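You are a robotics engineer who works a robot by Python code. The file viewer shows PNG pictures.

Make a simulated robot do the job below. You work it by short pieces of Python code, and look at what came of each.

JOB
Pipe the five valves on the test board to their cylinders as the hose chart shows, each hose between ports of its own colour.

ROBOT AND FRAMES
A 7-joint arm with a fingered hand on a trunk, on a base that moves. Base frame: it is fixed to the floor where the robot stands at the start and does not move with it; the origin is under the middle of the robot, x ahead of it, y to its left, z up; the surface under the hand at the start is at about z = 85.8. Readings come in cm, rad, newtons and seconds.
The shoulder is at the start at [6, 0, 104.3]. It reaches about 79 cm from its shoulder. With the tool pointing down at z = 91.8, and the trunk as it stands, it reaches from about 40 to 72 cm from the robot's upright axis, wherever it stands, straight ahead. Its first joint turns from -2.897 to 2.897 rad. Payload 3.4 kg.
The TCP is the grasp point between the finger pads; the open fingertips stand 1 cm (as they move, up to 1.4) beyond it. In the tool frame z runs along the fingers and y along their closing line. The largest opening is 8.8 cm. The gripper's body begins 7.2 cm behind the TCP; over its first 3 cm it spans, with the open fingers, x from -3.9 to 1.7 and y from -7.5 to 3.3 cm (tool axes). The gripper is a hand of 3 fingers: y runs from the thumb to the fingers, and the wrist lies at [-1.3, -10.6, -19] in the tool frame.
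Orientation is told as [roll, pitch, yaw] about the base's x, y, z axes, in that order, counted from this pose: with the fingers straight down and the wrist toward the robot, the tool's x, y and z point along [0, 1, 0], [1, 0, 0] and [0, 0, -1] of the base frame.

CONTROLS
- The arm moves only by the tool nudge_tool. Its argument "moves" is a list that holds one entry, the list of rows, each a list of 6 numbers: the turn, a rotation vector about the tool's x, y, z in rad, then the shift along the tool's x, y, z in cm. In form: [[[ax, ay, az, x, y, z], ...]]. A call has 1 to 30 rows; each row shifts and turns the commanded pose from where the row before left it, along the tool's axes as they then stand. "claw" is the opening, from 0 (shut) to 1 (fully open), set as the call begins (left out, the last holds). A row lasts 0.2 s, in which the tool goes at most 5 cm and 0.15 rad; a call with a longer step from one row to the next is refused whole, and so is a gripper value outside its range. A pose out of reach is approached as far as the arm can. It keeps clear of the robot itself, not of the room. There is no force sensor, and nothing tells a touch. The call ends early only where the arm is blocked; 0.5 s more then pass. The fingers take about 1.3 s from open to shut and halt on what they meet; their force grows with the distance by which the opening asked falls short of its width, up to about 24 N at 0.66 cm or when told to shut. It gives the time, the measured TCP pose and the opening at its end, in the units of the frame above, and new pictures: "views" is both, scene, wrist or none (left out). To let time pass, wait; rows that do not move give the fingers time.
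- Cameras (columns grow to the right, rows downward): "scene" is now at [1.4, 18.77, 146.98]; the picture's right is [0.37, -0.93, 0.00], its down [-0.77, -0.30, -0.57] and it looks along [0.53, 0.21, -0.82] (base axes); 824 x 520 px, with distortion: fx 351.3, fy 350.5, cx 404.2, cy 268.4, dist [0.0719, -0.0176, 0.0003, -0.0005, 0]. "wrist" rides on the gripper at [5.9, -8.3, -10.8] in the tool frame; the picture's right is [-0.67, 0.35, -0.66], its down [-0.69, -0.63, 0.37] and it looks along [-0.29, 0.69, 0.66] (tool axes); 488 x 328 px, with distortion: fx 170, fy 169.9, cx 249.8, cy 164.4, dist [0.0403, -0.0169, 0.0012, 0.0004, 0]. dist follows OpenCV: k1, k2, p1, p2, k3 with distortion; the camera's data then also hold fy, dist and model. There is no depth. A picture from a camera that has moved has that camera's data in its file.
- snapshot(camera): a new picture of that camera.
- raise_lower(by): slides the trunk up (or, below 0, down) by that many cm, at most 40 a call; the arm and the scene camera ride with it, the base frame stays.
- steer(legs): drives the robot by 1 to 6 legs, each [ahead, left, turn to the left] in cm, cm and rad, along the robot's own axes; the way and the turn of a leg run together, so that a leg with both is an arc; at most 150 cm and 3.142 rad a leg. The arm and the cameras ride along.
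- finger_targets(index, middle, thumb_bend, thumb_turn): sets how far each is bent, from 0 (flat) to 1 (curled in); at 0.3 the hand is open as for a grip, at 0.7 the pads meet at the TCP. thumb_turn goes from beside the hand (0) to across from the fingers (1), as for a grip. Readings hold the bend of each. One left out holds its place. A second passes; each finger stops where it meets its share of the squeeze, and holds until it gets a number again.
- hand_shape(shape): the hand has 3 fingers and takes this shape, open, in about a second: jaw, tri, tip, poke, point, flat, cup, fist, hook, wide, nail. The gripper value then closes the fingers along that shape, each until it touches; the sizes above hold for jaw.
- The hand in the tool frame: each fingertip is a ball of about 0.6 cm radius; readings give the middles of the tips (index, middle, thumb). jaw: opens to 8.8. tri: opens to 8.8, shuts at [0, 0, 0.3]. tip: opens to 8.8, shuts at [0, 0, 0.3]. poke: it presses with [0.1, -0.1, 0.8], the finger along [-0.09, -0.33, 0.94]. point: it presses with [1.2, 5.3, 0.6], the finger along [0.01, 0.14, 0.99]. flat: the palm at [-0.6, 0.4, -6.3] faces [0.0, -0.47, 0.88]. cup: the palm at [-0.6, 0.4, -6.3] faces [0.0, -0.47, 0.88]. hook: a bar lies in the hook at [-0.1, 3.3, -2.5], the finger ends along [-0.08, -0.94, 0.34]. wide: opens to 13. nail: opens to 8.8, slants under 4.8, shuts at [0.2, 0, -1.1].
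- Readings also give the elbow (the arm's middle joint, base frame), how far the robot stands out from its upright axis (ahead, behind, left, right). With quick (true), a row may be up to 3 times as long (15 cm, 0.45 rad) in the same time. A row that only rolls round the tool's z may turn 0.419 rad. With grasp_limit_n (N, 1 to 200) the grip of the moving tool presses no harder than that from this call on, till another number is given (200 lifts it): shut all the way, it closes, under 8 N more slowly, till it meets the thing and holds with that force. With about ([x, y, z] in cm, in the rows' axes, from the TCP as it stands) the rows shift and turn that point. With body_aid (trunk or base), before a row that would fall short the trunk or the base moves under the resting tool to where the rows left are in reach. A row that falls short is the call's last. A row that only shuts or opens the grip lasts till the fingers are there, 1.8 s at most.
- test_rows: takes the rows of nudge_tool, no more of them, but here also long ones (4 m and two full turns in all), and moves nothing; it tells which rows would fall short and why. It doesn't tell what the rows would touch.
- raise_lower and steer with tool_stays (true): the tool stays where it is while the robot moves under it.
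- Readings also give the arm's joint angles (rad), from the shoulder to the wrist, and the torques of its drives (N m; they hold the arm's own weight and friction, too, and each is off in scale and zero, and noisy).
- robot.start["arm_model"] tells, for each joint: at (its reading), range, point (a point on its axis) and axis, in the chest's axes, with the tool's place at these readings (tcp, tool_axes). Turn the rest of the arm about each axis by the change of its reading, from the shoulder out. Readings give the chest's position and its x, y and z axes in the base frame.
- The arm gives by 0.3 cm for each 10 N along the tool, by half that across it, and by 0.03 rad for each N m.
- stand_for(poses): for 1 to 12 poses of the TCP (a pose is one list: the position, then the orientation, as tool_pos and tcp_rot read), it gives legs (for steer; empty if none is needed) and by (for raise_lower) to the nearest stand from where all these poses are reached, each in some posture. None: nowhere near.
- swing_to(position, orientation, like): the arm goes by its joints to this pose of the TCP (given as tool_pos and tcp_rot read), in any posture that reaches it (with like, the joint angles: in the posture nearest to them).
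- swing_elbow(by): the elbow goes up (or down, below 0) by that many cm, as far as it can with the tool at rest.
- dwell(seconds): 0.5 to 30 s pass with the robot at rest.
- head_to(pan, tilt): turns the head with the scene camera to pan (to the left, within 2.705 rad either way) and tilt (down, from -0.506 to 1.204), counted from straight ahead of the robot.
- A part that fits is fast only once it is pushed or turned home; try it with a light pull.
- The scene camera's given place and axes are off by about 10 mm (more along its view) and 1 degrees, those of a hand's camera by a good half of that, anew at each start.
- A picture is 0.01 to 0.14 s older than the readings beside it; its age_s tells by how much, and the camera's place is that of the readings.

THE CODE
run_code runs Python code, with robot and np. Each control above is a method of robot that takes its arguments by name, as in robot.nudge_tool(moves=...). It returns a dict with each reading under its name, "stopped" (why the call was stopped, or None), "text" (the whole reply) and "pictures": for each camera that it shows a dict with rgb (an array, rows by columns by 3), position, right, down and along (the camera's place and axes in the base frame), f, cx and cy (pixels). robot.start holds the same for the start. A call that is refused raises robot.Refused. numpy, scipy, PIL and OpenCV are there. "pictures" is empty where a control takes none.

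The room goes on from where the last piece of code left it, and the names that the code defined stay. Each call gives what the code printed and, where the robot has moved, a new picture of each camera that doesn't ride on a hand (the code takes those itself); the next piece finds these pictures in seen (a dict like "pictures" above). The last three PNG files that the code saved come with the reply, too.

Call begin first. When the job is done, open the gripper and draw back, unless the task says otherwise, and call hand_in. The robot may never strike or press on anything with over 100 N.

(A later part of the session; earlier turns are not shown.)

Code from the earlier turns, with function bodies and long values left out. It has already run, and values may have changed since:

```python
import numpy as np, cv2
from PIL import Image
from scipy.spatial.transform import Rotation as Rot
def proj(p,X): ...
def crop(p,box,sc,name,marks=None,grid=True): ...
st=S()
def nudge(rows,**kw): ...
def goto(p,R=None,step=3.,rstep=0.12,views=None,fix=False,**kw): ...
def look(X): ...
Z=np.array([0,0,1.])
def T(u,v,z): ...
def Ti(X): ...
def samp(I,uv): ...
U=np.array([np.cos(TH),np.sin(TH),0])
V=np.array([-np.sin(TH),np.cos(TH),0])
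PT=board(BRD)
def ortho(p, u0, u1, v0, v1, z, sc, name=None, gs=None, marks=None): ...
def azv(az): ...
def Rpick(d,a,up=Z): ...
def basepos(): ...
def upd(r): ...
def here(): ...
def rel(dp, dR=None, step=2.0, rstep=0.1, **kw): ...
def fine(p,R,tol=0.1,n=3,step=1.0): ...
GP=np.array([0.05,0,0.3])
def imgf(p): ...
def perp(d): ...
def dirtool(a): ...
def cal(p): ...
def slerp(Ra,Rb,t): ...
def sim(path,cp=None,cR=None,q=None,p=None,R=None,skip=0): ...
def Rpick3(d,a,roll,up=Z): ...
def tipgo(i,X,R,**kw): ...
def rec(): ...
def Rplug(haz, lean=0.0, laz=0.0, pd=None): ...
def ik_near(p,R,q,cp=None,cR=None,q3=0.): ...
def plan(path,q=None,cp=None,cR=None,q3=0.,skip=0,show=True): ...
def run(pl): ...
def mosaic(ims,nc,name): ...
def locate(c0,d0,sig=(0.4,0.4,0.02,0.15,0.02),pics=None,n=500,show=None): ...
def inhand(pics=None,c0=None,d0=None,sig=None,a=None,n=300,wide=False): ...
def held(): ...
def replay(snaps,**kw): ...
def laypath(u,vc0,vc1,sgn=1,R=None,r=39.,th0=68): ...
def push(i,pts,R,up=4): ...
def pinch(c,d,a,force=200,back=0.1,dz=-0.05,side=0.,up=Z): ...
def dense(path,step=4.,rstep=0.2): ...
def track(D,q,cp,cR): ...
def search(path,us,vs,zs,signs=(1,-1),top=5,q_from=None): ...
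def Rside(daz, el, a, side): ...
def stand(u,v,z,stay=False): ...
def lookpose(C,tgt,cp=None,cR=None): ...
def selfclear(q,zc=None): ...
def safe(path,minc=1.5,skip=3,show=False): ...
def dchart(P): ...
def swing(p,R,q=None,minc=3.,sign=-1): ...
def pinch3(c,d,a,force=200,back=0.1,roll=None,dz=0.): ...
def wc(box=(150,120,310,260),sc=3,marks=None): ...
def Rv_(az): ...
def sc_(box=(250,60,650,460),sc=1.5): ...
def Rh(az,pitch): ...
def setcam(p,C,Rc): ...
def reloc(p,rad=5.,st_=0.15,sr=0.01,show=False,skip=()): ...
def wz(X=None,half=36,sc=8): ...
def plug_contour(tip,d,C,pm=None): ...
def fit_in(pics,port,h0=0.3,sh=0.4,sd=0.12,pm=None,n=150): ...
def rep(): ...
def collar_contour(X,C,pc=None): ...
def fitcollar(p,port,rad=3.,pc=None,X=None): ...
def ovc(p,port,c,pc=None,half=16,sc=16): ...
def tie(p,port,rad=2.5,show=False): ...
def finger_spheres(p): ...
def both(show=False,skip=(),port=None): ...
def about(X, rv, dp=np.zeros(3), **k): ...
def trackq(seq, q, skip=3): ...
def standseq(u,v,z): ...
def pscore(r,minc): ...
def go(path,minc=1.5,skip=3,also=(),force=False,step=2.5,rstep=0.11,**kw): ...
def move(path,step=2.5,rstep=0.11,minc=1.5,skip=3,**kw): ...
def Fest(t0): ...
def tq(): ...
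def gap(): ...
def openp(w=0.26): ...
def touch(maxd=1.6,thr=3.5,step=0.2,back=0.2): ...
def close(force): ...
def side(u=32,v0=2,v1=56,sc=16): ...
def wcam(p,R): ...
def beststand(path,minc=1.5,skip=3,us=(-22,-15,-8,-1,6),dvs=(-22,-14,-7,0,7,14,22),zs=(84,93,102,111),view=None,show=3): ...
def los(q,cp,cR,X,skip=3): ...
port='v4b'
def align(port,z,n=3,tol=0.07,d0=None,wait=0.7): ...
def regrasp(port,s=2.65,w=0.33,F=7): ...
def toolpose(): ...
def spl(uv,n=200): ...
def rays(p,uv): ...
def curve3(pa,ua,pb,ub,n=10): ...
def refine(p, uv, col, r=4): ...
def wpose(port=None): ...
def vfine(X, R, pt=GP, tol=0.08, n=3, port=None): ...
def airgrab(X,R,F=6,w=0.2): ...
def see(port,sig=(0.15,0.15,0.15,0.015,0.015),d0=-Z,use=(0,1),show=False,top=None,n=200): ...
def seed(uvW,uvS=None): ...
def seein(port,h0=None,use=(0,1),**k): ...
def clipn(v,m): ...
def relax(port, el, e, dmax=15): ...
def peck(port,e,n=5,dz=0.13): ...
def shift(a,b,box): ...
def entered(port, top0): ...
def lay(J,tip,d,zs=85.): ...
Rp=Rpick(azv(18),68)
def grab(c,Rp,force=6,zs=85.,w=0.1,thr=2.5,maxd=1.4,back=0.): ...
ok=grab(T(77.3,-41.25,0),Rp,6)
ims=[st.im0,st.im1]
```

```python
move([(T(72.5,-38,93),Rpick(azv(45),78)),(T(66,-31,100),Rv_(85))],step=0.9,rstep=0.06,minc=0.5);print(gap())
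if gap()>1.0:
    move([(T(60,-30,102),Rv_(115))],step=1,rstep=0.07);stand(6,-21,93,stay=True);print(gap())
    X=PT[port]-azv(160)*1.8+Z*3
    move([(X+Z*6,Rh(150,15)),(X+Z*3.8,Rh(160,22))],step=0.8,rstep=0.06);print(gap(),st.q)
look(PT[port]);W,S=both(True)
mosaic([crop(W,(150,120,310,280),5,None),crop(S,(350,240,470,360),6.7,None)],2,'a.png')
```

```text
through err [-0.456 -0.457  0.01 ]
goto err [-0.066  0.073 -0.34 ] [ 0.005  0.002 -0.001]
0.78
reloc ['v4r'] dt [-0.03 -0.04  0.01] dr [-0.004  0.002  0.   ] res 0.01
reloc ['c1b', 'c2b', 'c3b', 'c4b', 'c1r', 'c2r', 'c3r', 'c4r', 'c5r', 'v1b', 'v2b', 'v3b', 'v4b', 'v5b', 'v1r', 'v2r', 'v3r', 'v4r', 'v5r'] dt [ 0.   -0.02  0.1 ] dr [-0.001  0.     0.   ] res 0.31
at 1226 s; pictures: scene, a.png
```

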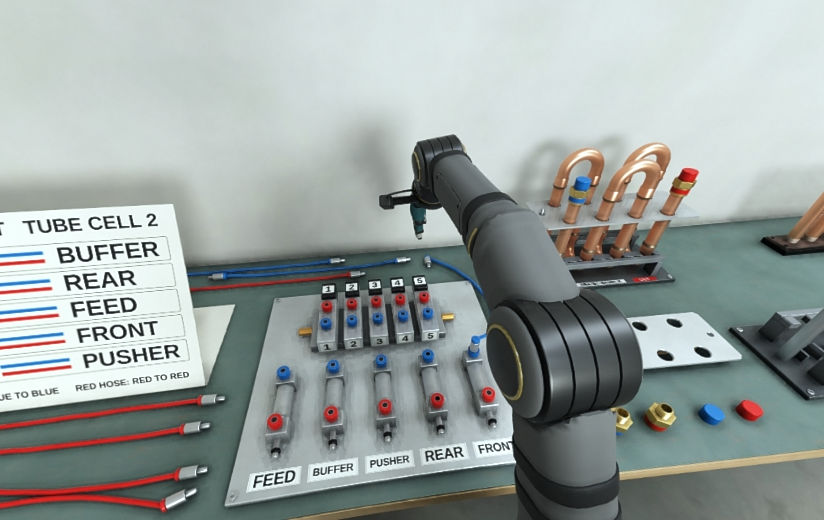

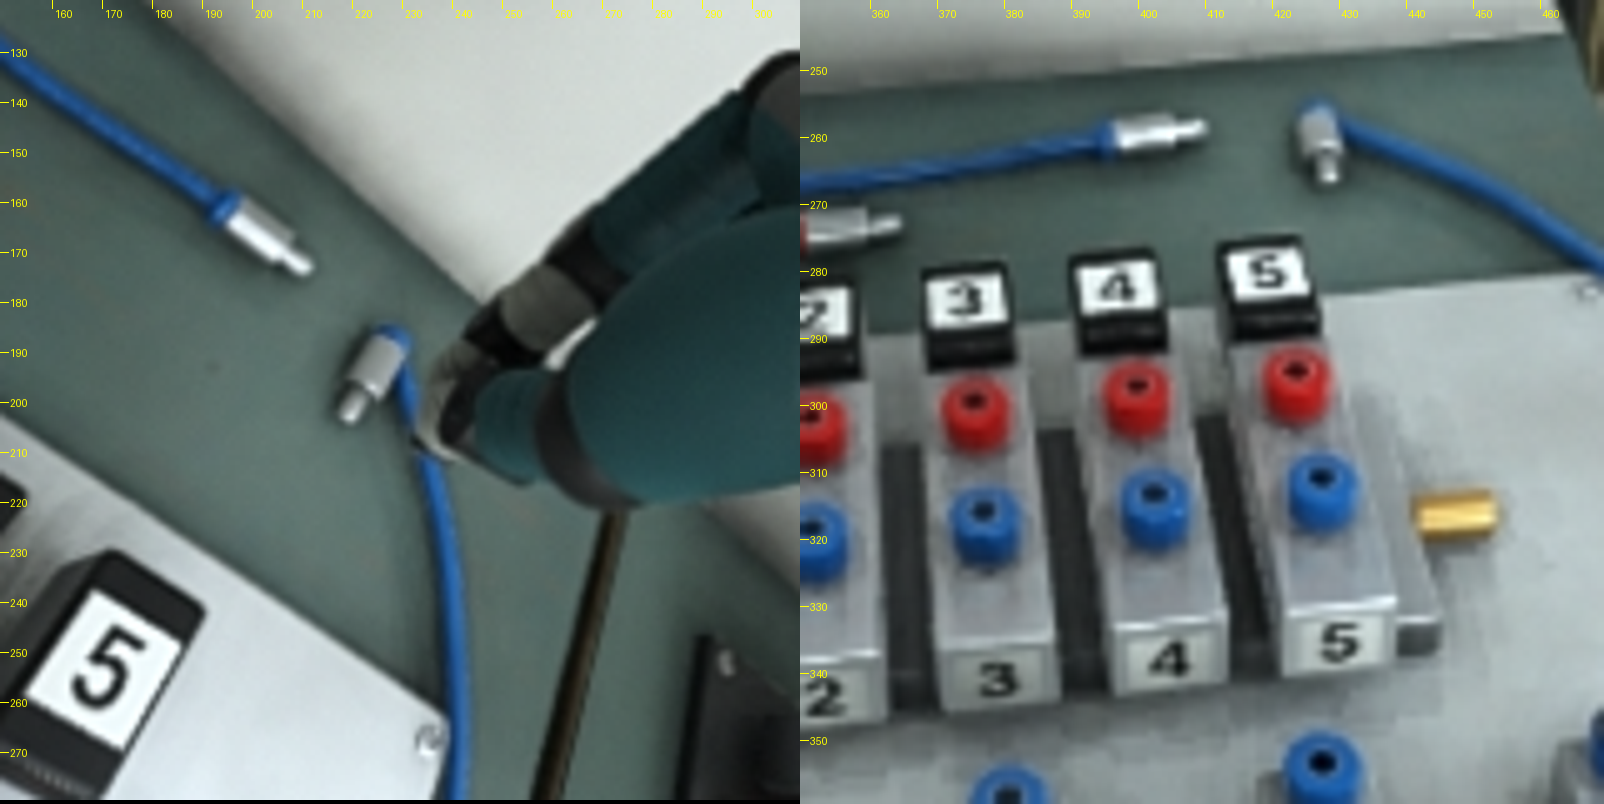

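```python
openp(0.2)
go([(T(71,-39.5,91),Rv_(52))],also=[(T(74,-36,86.1),Rv_(52))],minc=0.2)
here();mosaic([ortho(st.wp,66,81,-44,-28,85.6,50),wc((100,60,340,260),3)],2,'a.png');print(st.q)
```

```text
through err [0.411 0.337 0.14 ]
[-0.145  0.649 -0.206  1.096 -0.309  0.887  0.757]
at 1230 s; pictures: scene, a.png
```

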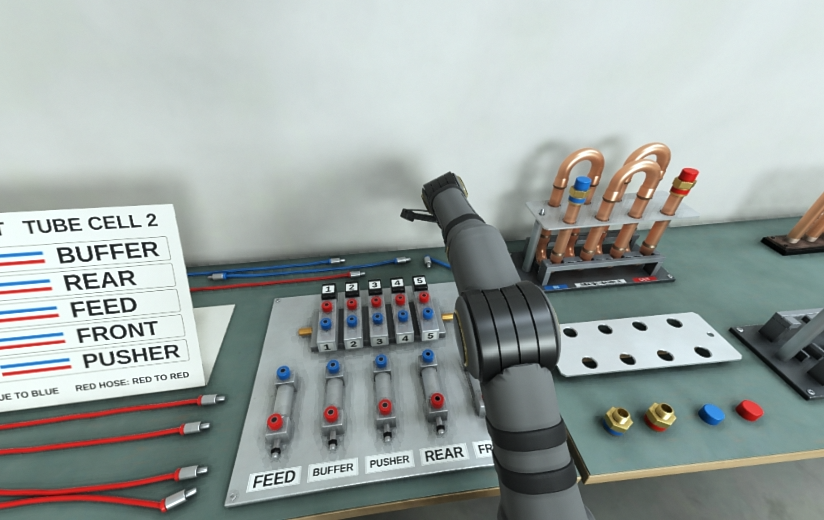

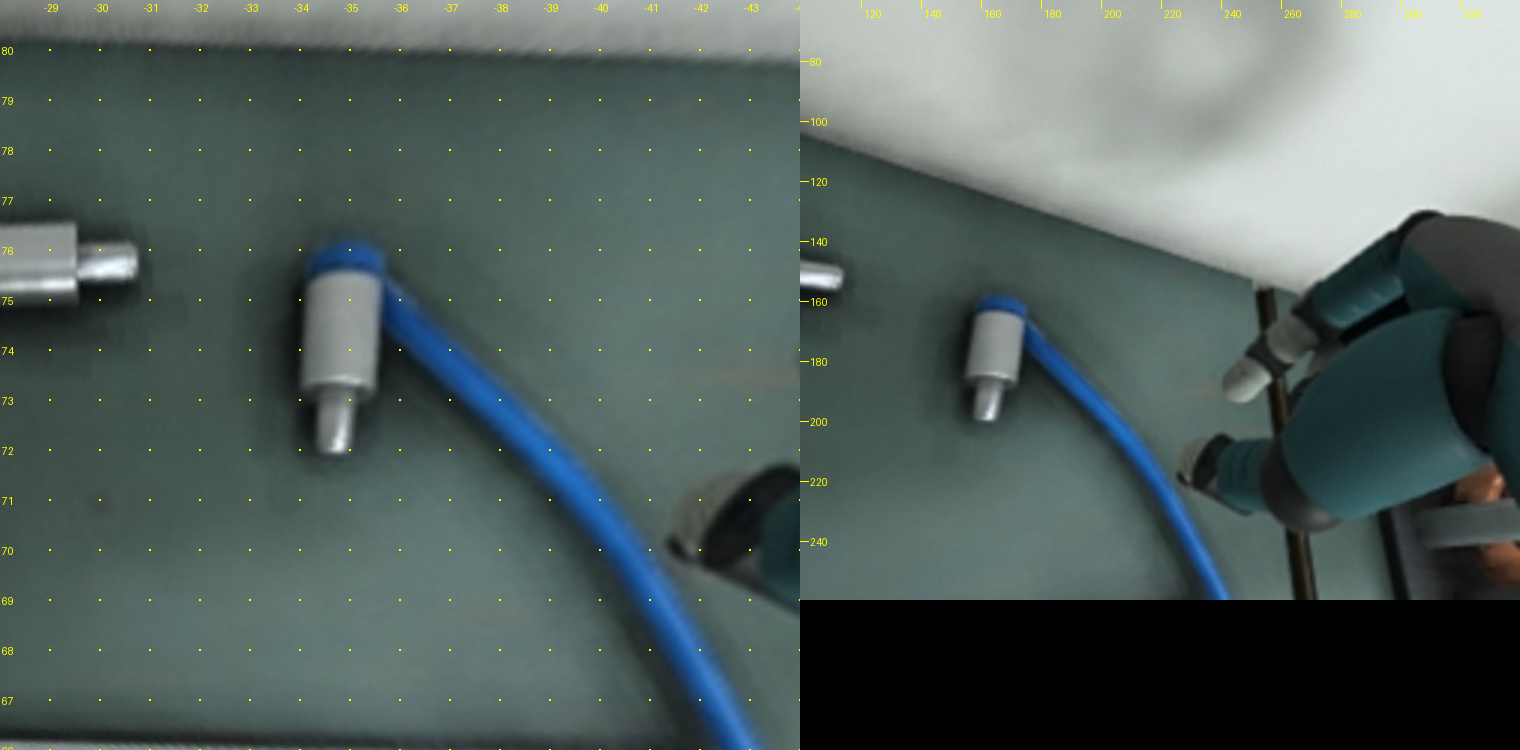

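```python
Rp=Rv_(57)
ok=grab(T(74.25,-36.68,0),Rp,6,back=0.08);ims=[st.im0,st.im1]
if ok:
    rel(Z*1.0,step=0.4);rel(T(-1,0,2),step=0.6);print(gap());ims.append(wc((190,160,290,240),5))
mosaic(ims,3,'a.png')
```

```text
touch at z 85.66 F 4.5
err [ 0.13 -0.   -0.06] open 2.09
gap 1.41 [[0.16, 0.71, 0.43], [-0.76, -0.3, -4.69], [0.02, -0.7, 0.43]]
1.41
at 1245 s; pictures: scene, a.png
```

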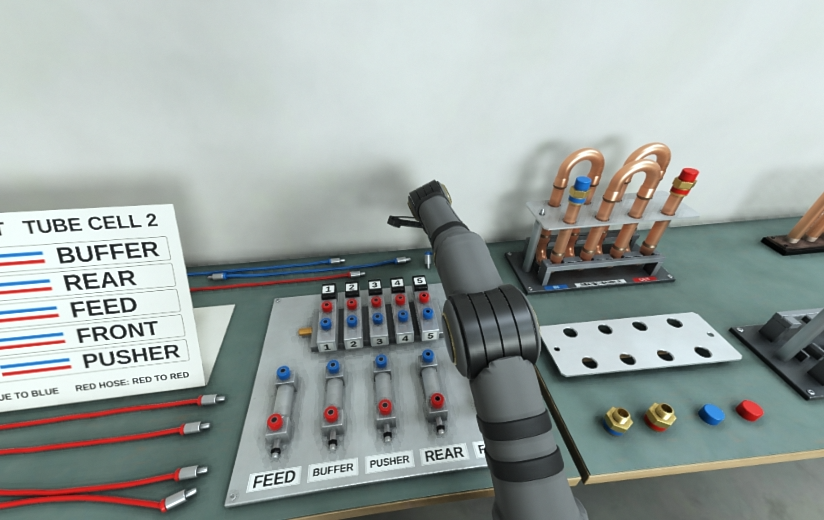

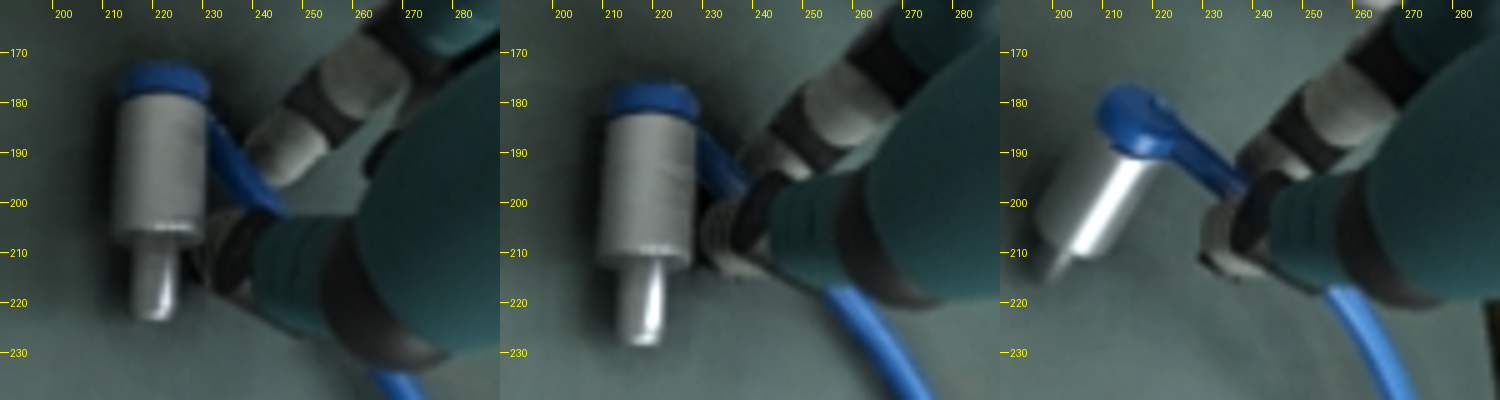

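```python
move([(T(71,-35,93),Rv_(65))],step=0.9,rstep=0.06,minc=0.5);nudge([[0]*6],claw=0.0,grasp_limit_n=9)
move([(T(66,-31,100),Rv_(85))],step=0.9,rstep=0.06,minc=0.5);print(gap())
if gap()>1.0:
    move([(T(60,-30,102),Rv_(115))],step=1,rstep=0.07);stand(6,-21,93,stay=True);print(gap())
    X=PT[port]-azv(160)*1.8+Z*3
    move([(X+Z*6,Rh(150,15)),(X+Z*3.8,Rh(160,22))],step=0.8,rstep=0.06);print(gap(),st.q)
look(PT[port]);W,S=both(True)
mosaic([crop(W,(150,120,310,280),5,None),crop(S,(350,240,470,360),6.7,None)],2,'a.png')
```

```text
through err [-0.256 -0.347 -0.01 ]
1.4300000000000002
through err [ 0.238 -0.322 -0.19 ]
base [  6.196 -21.037  -0.001]
1.4300000000000002
1.4300000000000002 [ 0.532  0.045  0.148  1.702  0.717  1.182 -2.002]
reloc ['c1b', 'c2b', 'c3b', 'c4b', 'v2b', 'v3b', 'v5b', 'v2r', 'v3r', 'v4r', 'v5r'] dt [ 0.02 -0.2   0.04] dr [-0.009 -0.001  0.02 ] res 0.37
reloc ['c1b', 'c2b', 'c3b', 'c4b', 'c1r', 'c2r', 'c3r', 'c4r', 'v1b', 'v2b', 'v3b', 'v4b', 'v5b', 'v1r', 'v2r', 'v3r', 'v4r', 'v5r'] dt [ 0.07 -0.04  0.06] dr [-0.     0.001  0.001] res 0.51
at 1266 s; pictures: scene, a.png
```

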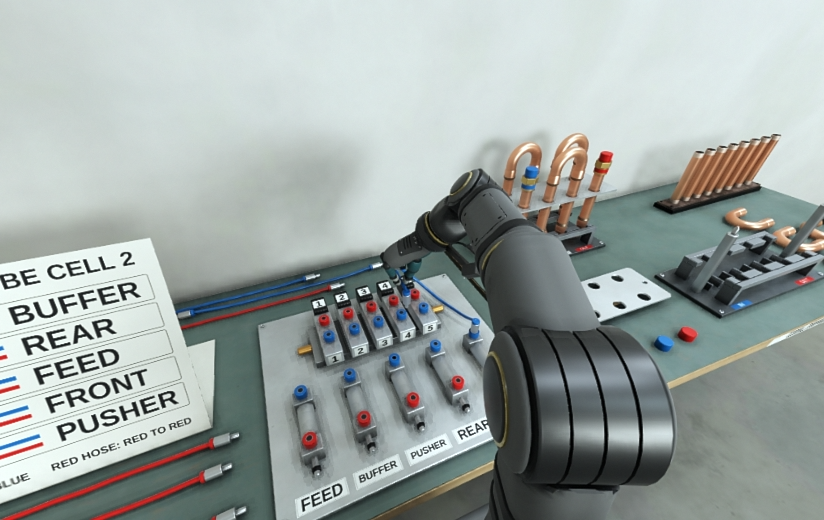

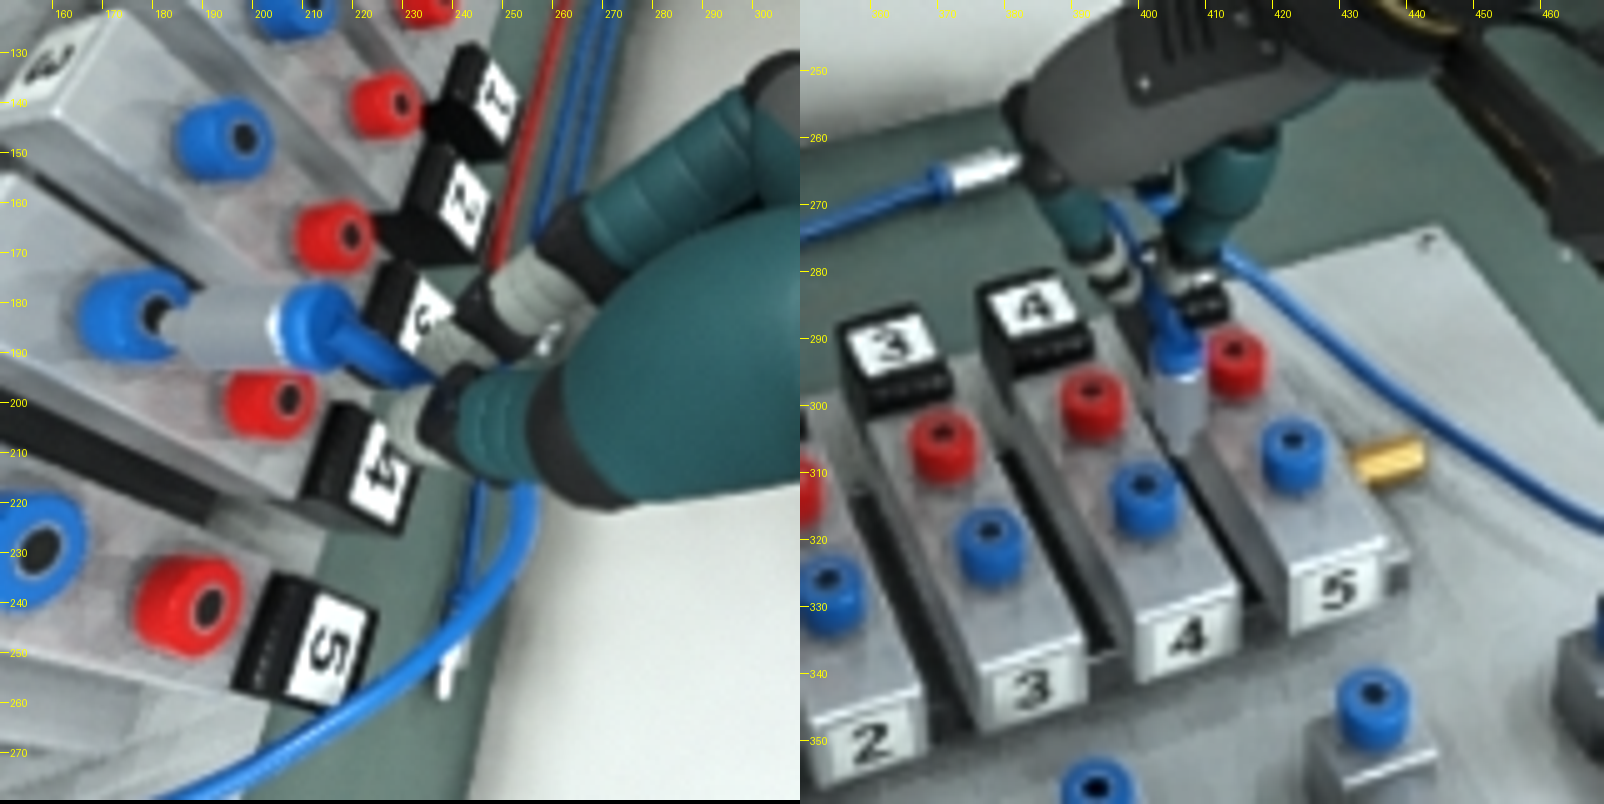

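```python
def darkhole(p,port):
    a=np.linspace(0,2*np.pi,16,endpoint=False);P=np.vstack([PT[port]+r*(np.cos(a)[:,None]*U+np.sin(a)[:,None]*V) for r in (0.15,0.3)])
    v=samp(p['rgb'].astype(np.float32).max(2),proj(p,P));return (v<45).mean()
def tryenter(port,extra=0.45):
    e=align(port,0.22,n=4,tol=0.06,wait=1.2);top0=st.top.copy()
    r=st.tp+st.tR@GP-(st.c-1.57*st.d);h=r*[1,1,0];Lh=np.linalg.norm(h);dz=extra;dh=np.sqrt(max(0.5,Lh**2+r[2]**2-(r[2]-dz)**2))-Lh
    rel(-Z*(e[2]+0.22),step=0.1);rel(-Z*dz+h/Lh*dh,step=0.15);upd(robot.dwell(seconds=0.5));e=entered(port,PT[port]+Z*3.72)
    print('  dark %.2f'%darkhole(st.W,port));return e,top0
seed((215,184),(406,291))
e=see(port);rel(-e+Z*0.9,step=0.5);upd(robot.dwell(seconds=1.))
e,top0=tryenter(port);mosaic(st.ims+[crop(st.W,(170,160,240,210),8,None),crop(st.S,(385,290,420,325),12,None)],4,'a.png')
```

```text
[array([0.4, 0.1]), array([0.1, 0.2])]
tool top [ 2.61 -0.7   0.17]
tip-port [-0.87 -0.73  1.81] d [-0.03  0.01 -1.  ] sc 6.0 tool top [ 2.52 -0.74  0.18]
tip-port [-0.1   0.05  0.92] d [-0.04 -0.   -1.  ] sc 5.5 tool top [ 2.51 -0.7   0.14]
tip-port [0.21 0.15 0.13] d [-0.01  0.   -1.  ] sc 5.9 tool top [ 2.54 -0.67  0.22]
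tip-port [0.04 0.03 0.16] d [-0.02  0.   -1.  ] sc 6.2 tool top [ 2.51 -0.65  0.27]
  after: tip [ 0.17 -0.03 -0.2 ] d [ 0.02 -0.01 -1.  ] sc 5.8
  dark 0.00
at 1276 s; pictures: scene, a.png
```

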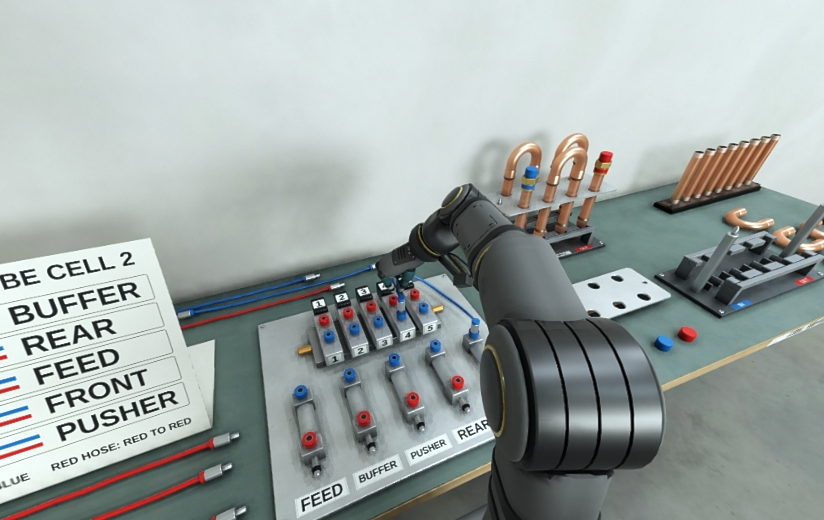

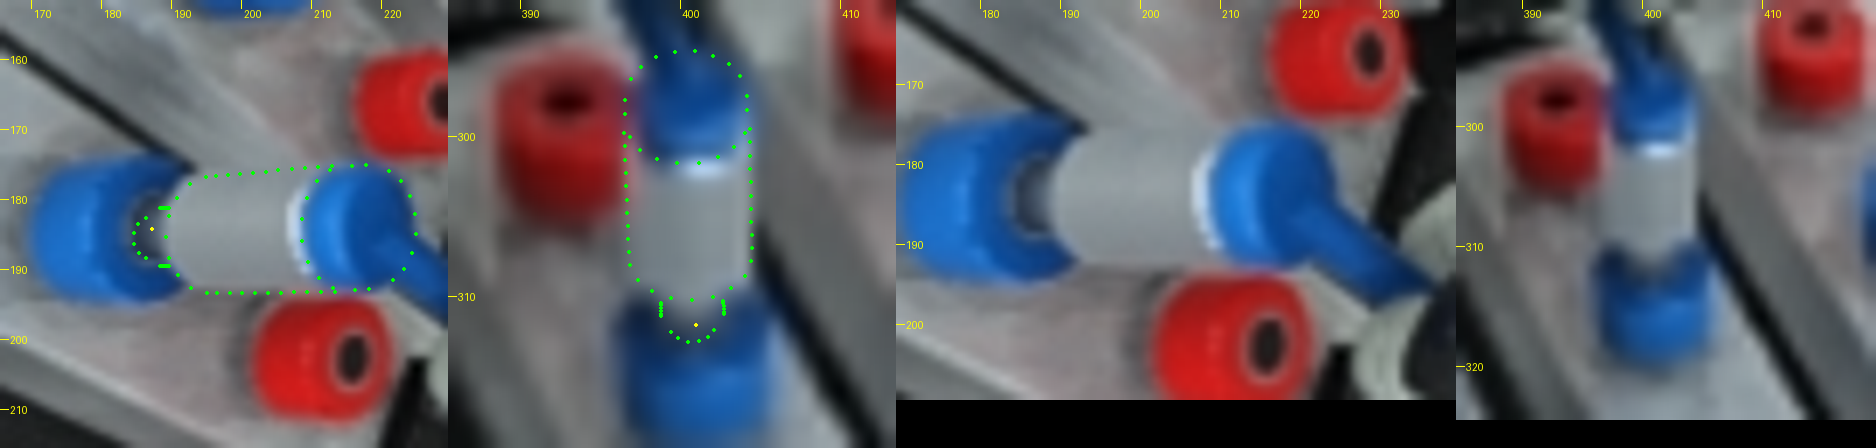

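```python
def relax(port,el,e,dmax=15,Rt=None):
    sc0=st.sc;R0=st.R.copy();r=st.tp+st.tR@GP-st.J;e00=np.degrees(np.arcsin(r[2]/np.linalg.norm(r)))
    for i in range(9):
        r=st.tp+st.tR@GP-st.J;L=np.linalg.norm(r);e0=np.degrees(np.arcsin(r[2]/L))
        if e0<el+3: break
        e1d=max(el,e0-dmax);e1=np.radians(e1d);h=r*[1,1,0]/np.hypot(r[0],r[1]);r1=L*(np.cos(e1)*h+np.sin(e1)*Z);dp=r1-r-clipn(e,0.25)*0.8
        if Rt is None: rel(dp,step=0.3)
        else: about(st.fp+st.fR@GP,Rot.from_matrix(slerp(R0,Rt,(e00-e1d)/(e00-el))@st.R.T).as_rotvec(),dp,step=0.3,rstep=0.03)
        e=seein(port,max(0.23,st.h),sh=0.12,sd=0.07);ims.extend(st.ims)
        if st.sc<0.75*sc0 or np.linalg.norm(e)>0.7: print('STOP');break
    return e
ims=[];e=seein(port,0.22,sh=0.12,sd=0.05)
e=relax(port,-50,e,14,Rh(160,36));mosaic(ims,4,'a.png')
```

```text
depth 0.23 top off [0.13 0.01] tool top [ 2.42 -0.65 -0.12] pinch-J [ 2.44 -0.08  0.5 ] gap 1.43 sc 492
depth 0.25 top off [ 0.2  -0.02] tool top [ 2.07 -0.62 -0.77] pinch-J [ 2.37 -0.11 -0.11] gap 1.43 sc 493
depth 0.26 top off [0.14 0.26] tool top [ 1.56 -0.39 -1.41] pinch-J [ 2.16 -0.3  -0.78] gap 1.43 sc 486
depth 0.28 top off [0.14 0.31] tool top [ 1.   -0.06 -1.79] pinch-J [ 1.86 -0.54 -1.23] gap 1.43 sc 488
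depth 0.38 top off [-0.07  0.16] tool top [ 0.63 -0.12 -2.02] pinch-J [ 1.75 -0.46 -1.57] gap 1.43 sc 456
depth 0.45 top off [-0.22  0.1 ] tool top [ 0.46 -0.06 -2.01] pinch-J [ 1.63 -0.5  -1.62] gap 1.43 sc 467
depth 0.60 top off [-0.18  0.05] tool top [ 0.42 -0.03 -1.99] pinch-J [ 1.56 -0.51 -1.63] gap 1.43 sc 443
depth 0.61 top off [-0.15  0.07] tool top [ 0.26 -0.01 -2.01] pinch-J [ 1.46 -0.5  -1.74] gap 1.43 sc 441
at 1283 s; pictures: scene, a.png
```

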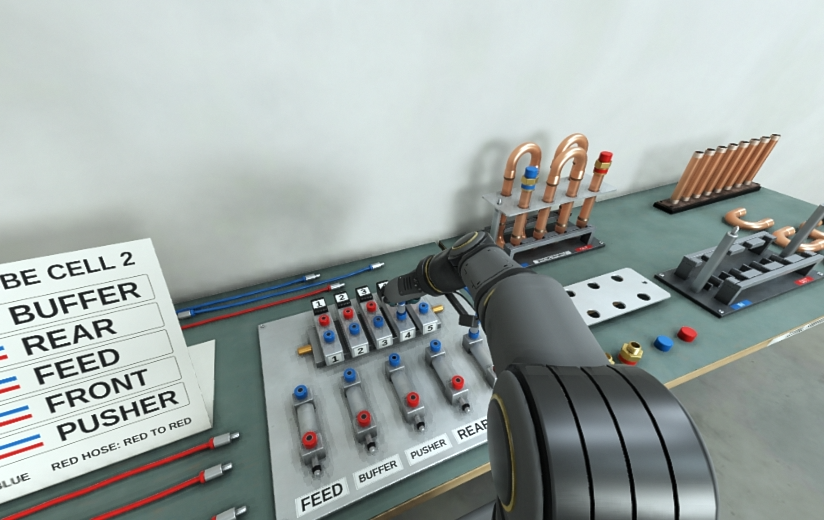

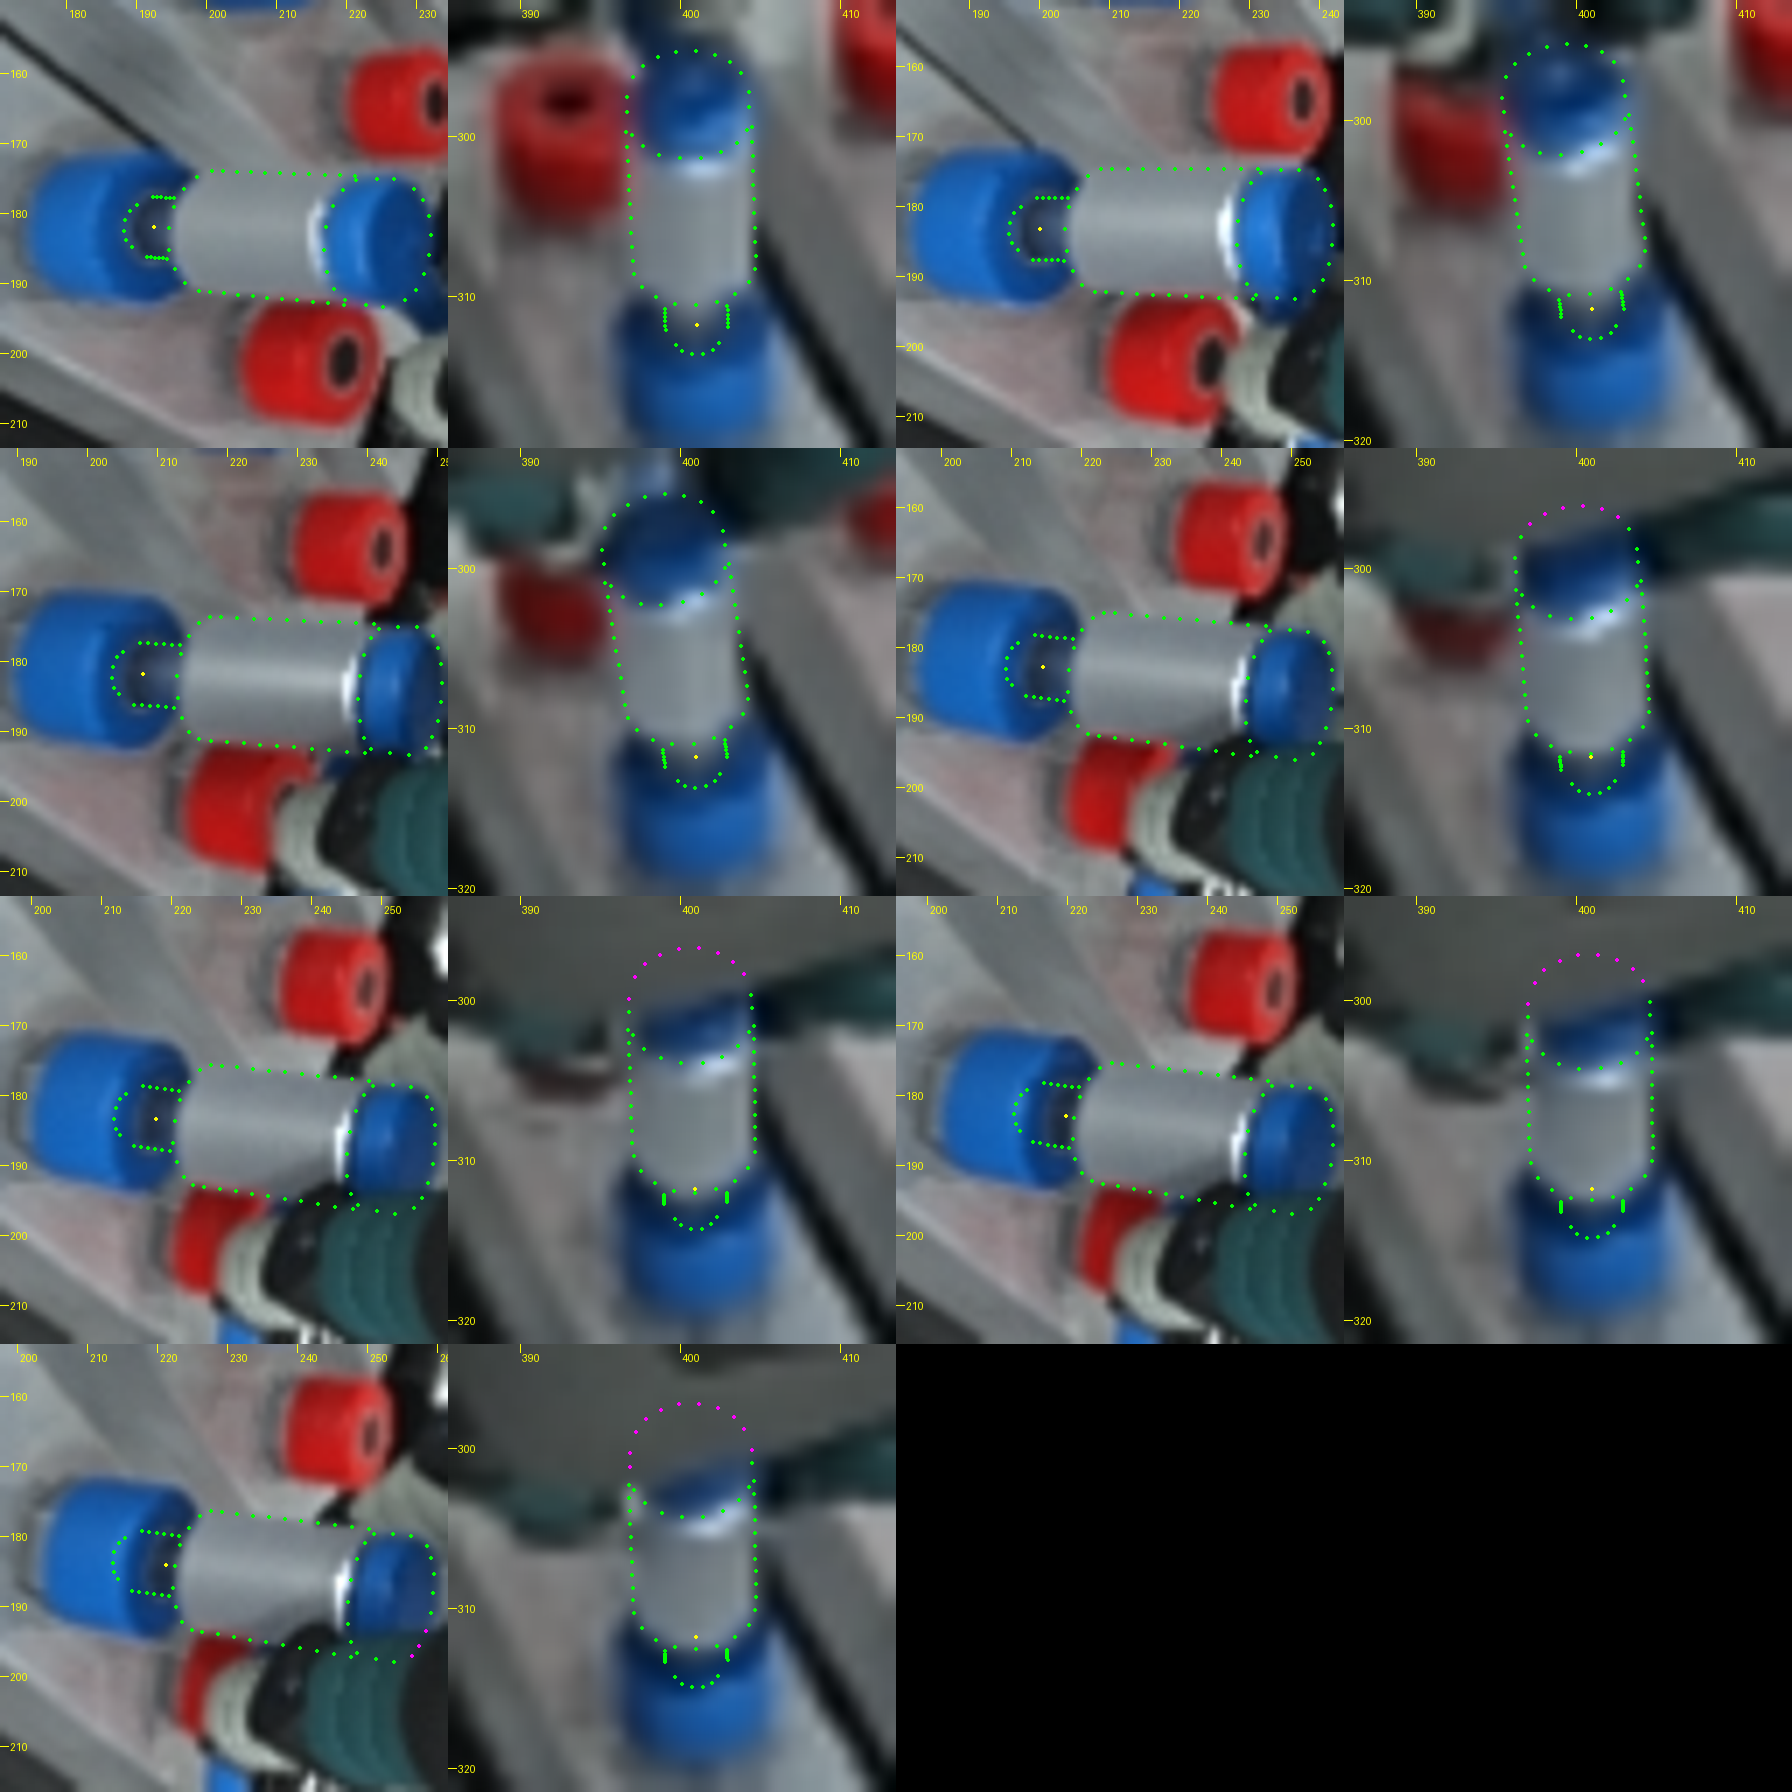

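```python
def regrasp(port,s=2.5,w=0.25,F=6):
    openp(w);e=seein(port,st.h,sh=0.12,sd=0.06);ims.extend(st.ims)
    X=PT[port]-st.d*(s-st.h);P=st.tp+st.tR@GP;rel(X-P,step=0.4);e=vfine(X,st.R,port=port,tol=0.09,n=2);print('err',(st.tR.T@e).round(2))
    ims.append(wc((190,160,280,230),6.4));g=close(F);print('gap %.2f'%g,st.r['fingertips']);ims.append(wc((190,160,280,230),6.4));return g>1.8
ims=[];ok=regrasp(port);mosaic(ims,4,'a.png')
```

```text
depth 0.64 top off [ 0. -0.] tool top [ 0.01 -0.04 -2.17] pinch-J [ 1.36 -0.43 -2.01] gap 3.50 sc 376
err [-0.    0.09 -0.09]
gap 2.27 [[-0.04, 1.14, 0.42], [-0.67, -0.16, -4.96], [0.0, -1.13, 0.18]]
at 1289 s; pictures: scene, a.png
```

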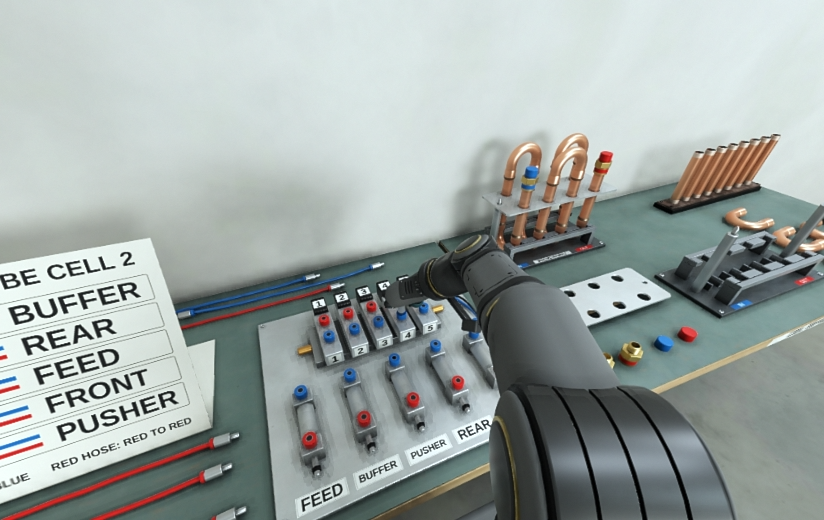

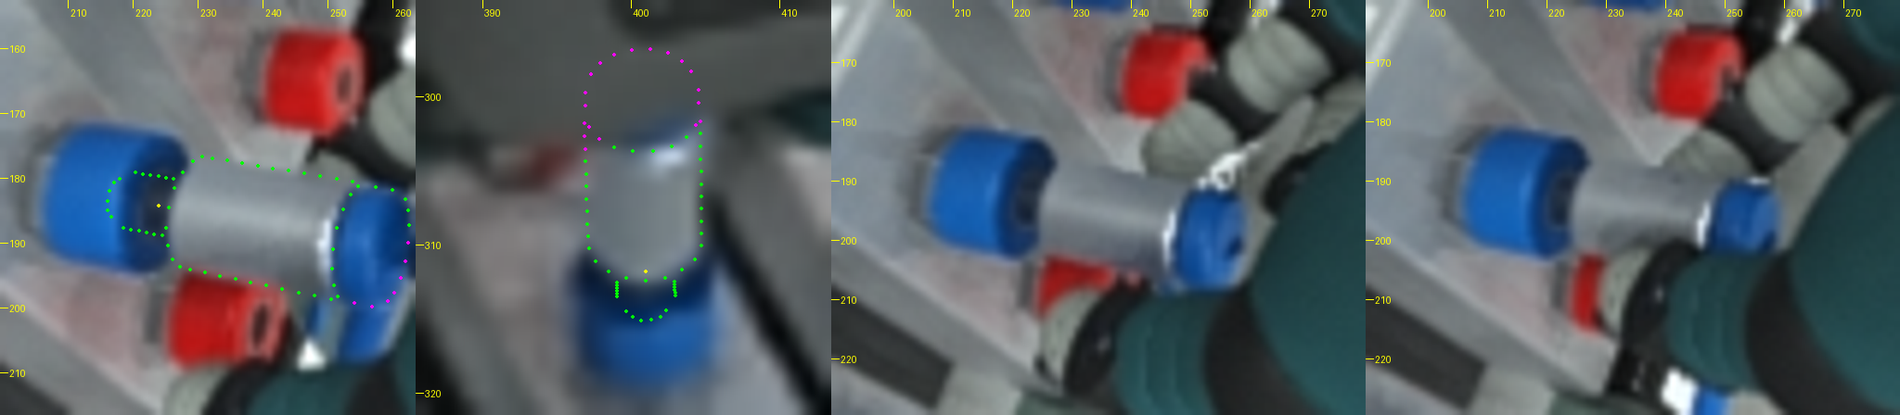

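```python
def home(port,F=15):
    nudge([[0]*6]*2,claw=0.0,grasp_limit_n=F);upd(robot.dwell(seconds=0.6));rel(-Z*0.1,step=0.1);t0=tq();wpose(port);z0=st.tp[2];log=[]
    for i in range(9):
        rel(-Z*0.22,step=0.11);f=Fest(t0)[2];wpose(port);dz=z0-st.tp[2];log.append((round(float(dz),2),round(float(f),1)))
        if f>17 or dz>1.15: break
    print(log,st.r['fingertips']);ims.append(wc((190,160,280,230),6.4));return log
def pull(port,F=4):
    rel(Z*0.45,step=0.2);nudge([[0]*6]*2,claw=0.16);upd(robot.dwell(seconds=0.6));close(F);t0=tq();log=[]
    for i in range(3): rel(Z*0.25,step=0.13);log.append(round(float(Fest(t0)[2]),1))
    print('pull',log);openp(0.25);rel(Z*1.5,step=0.5);seein(port,1.15,sh=0.25,sd=0.02);ims.extend(st.ims)
ims=[];home(port);mosaic(ims,4,'a.png')
```

```text
[(0.13, 2.4), (0.18, 8.1), (0.34, 10.4), (0.45, 13.6), (0.76, 11.8), (0.9, 14.2), (1.08, 16.8), (1.28, 16.8)] [[0.03, 1.05, 0.28], [-0.66, -0.24, -4.98], [-0.11, -0.95, 0.19]]
at 1297 s; pictures: scene, a.png
```

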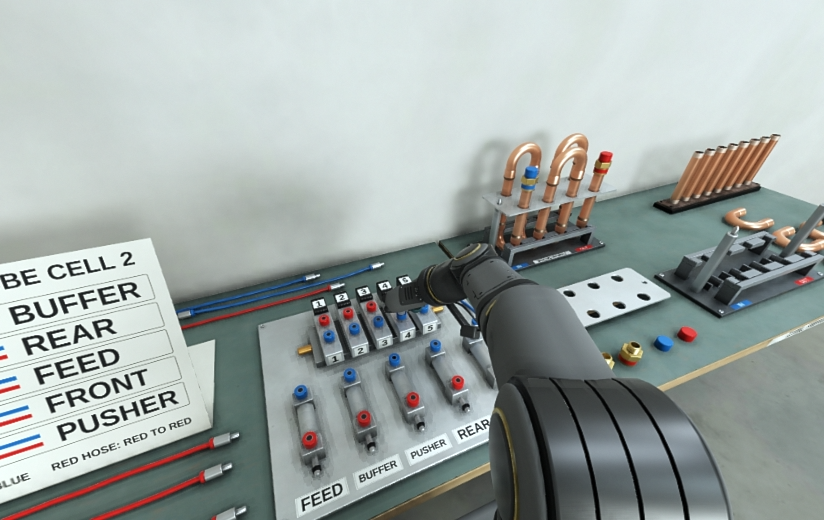

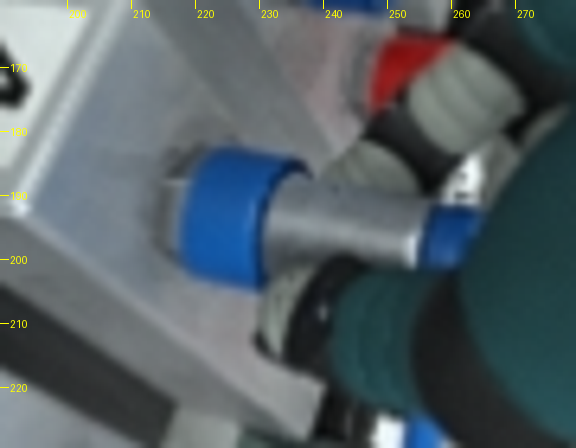

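```python
ims=[];pull(port)
move([(st.p+Z*9,Rh(150,20))],step=1.5);W,S=both()
mosaic(ims+[ortho(S,26,80,-52,4,88,14)],3,'a.png')
```

```text
pull [-4.5, -6.5, -5.7]
depth 1.24 top off [-0.06  0.  ] tool top [ 0.09 -0.06  0.22] pinch-J [ 0.09  0.04 -0.04] gap 3.29 sc 443
at 1308 s; pictures: scene, a.png
```

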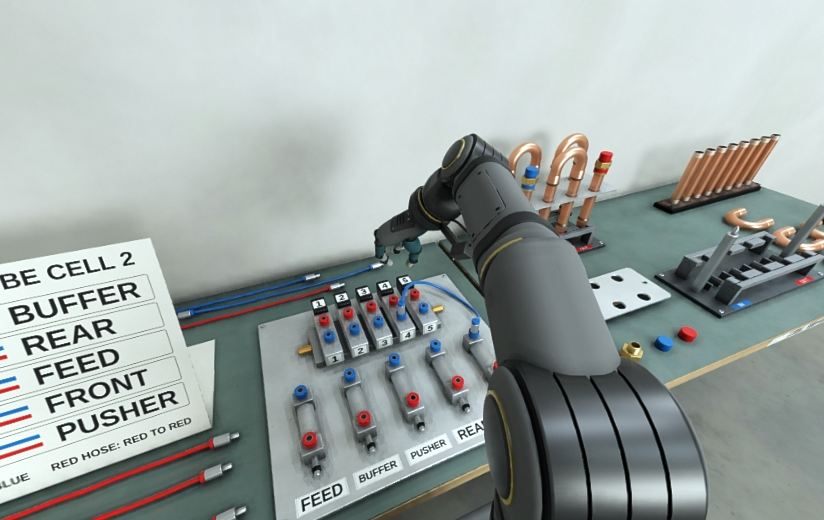

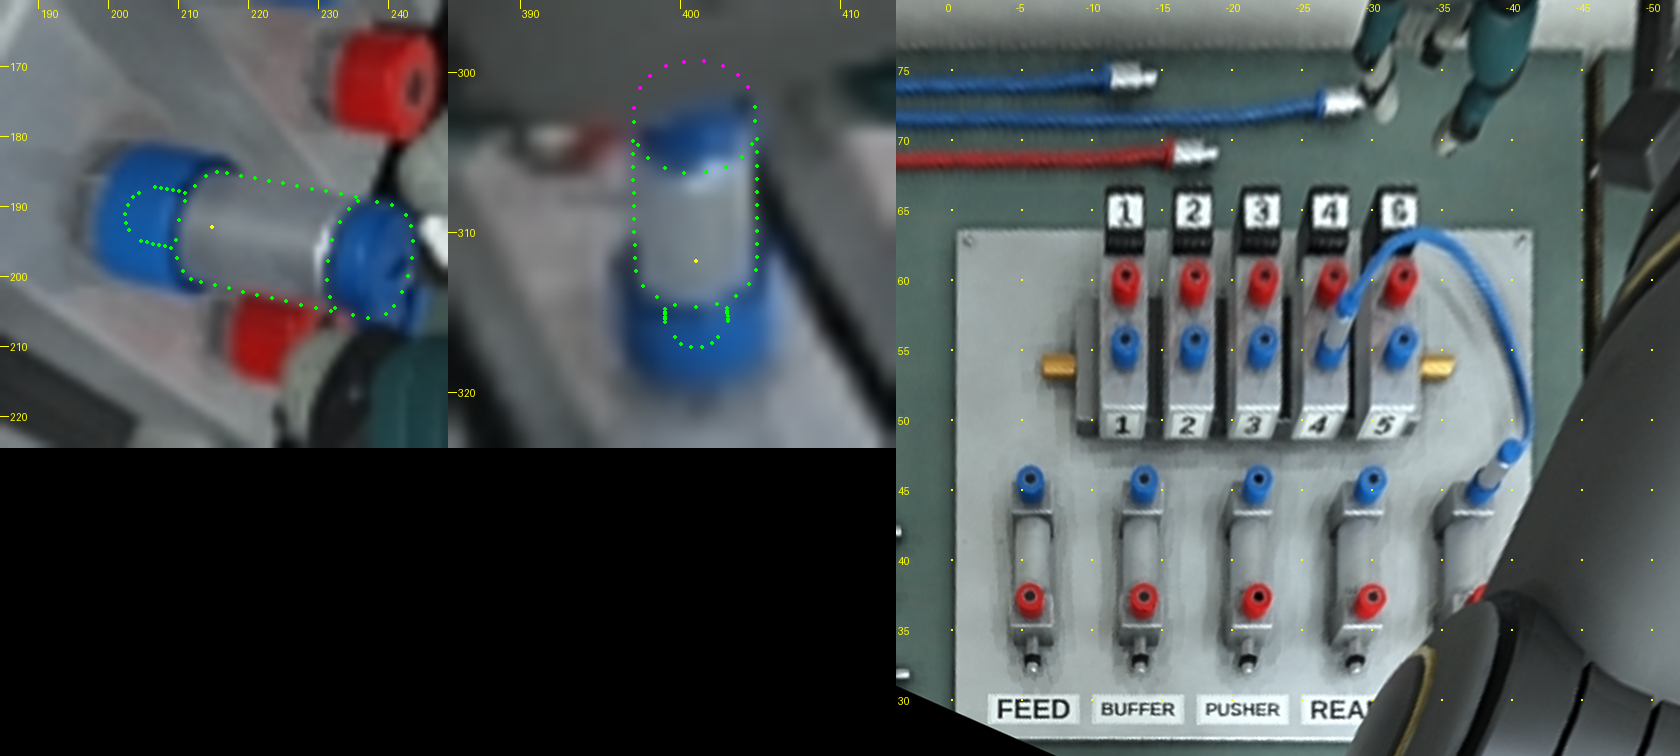

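```python
import inspect, time
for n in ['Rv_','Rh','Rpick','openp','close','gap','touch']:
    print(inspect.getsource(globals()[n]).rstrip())
print(basepos(),Ti(st.p),st.q.round(2),st.cp)
p=cal(look(T(45,15,85)));st.sp=p
ortho(p,22,82,-48,64,85.4,12,'o.png')
Image.fromarray(p['rgb']).resize((1648,1040),Image.BICUBIC).save('s.png')
```

```text
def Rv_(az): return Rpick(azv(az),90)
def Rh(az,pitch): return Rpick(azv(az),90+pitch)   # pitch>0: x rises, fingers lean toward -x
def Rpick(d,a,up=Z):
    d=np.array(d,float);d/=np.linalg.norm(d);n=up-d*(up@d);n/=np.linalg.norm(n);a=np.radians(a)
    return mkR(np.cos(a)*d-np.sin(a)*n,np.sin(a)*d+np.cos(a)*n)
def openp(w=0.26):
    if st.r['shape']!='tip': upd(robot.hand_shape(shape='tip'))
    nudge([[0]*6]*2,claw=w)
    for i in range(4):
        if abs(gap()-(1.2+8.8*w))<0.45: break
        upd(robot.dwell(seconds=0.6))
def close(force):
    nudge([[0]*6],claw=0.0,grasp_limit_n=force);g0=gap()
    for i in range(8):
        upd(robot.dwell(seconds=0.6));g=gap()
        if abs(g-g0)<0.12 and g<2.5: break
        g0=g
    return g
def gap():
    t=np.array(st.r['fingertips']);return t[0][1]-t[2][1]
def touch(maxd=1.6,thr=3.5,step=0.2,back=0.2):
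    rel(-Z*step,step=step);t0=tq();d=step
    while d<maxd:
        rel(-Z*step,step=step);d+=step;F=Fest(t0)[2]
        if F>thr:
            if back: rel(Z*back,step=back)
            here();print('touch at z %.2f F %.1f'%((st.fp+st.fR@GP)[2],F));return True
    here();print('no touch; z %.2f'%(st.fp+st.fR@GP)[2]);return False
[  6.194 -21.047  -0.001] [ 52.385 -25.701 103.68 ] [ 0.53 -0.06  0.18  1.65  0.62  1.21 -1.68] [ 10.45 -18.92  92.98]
at 1309 s; pictures: scene, o.png, s.png
```

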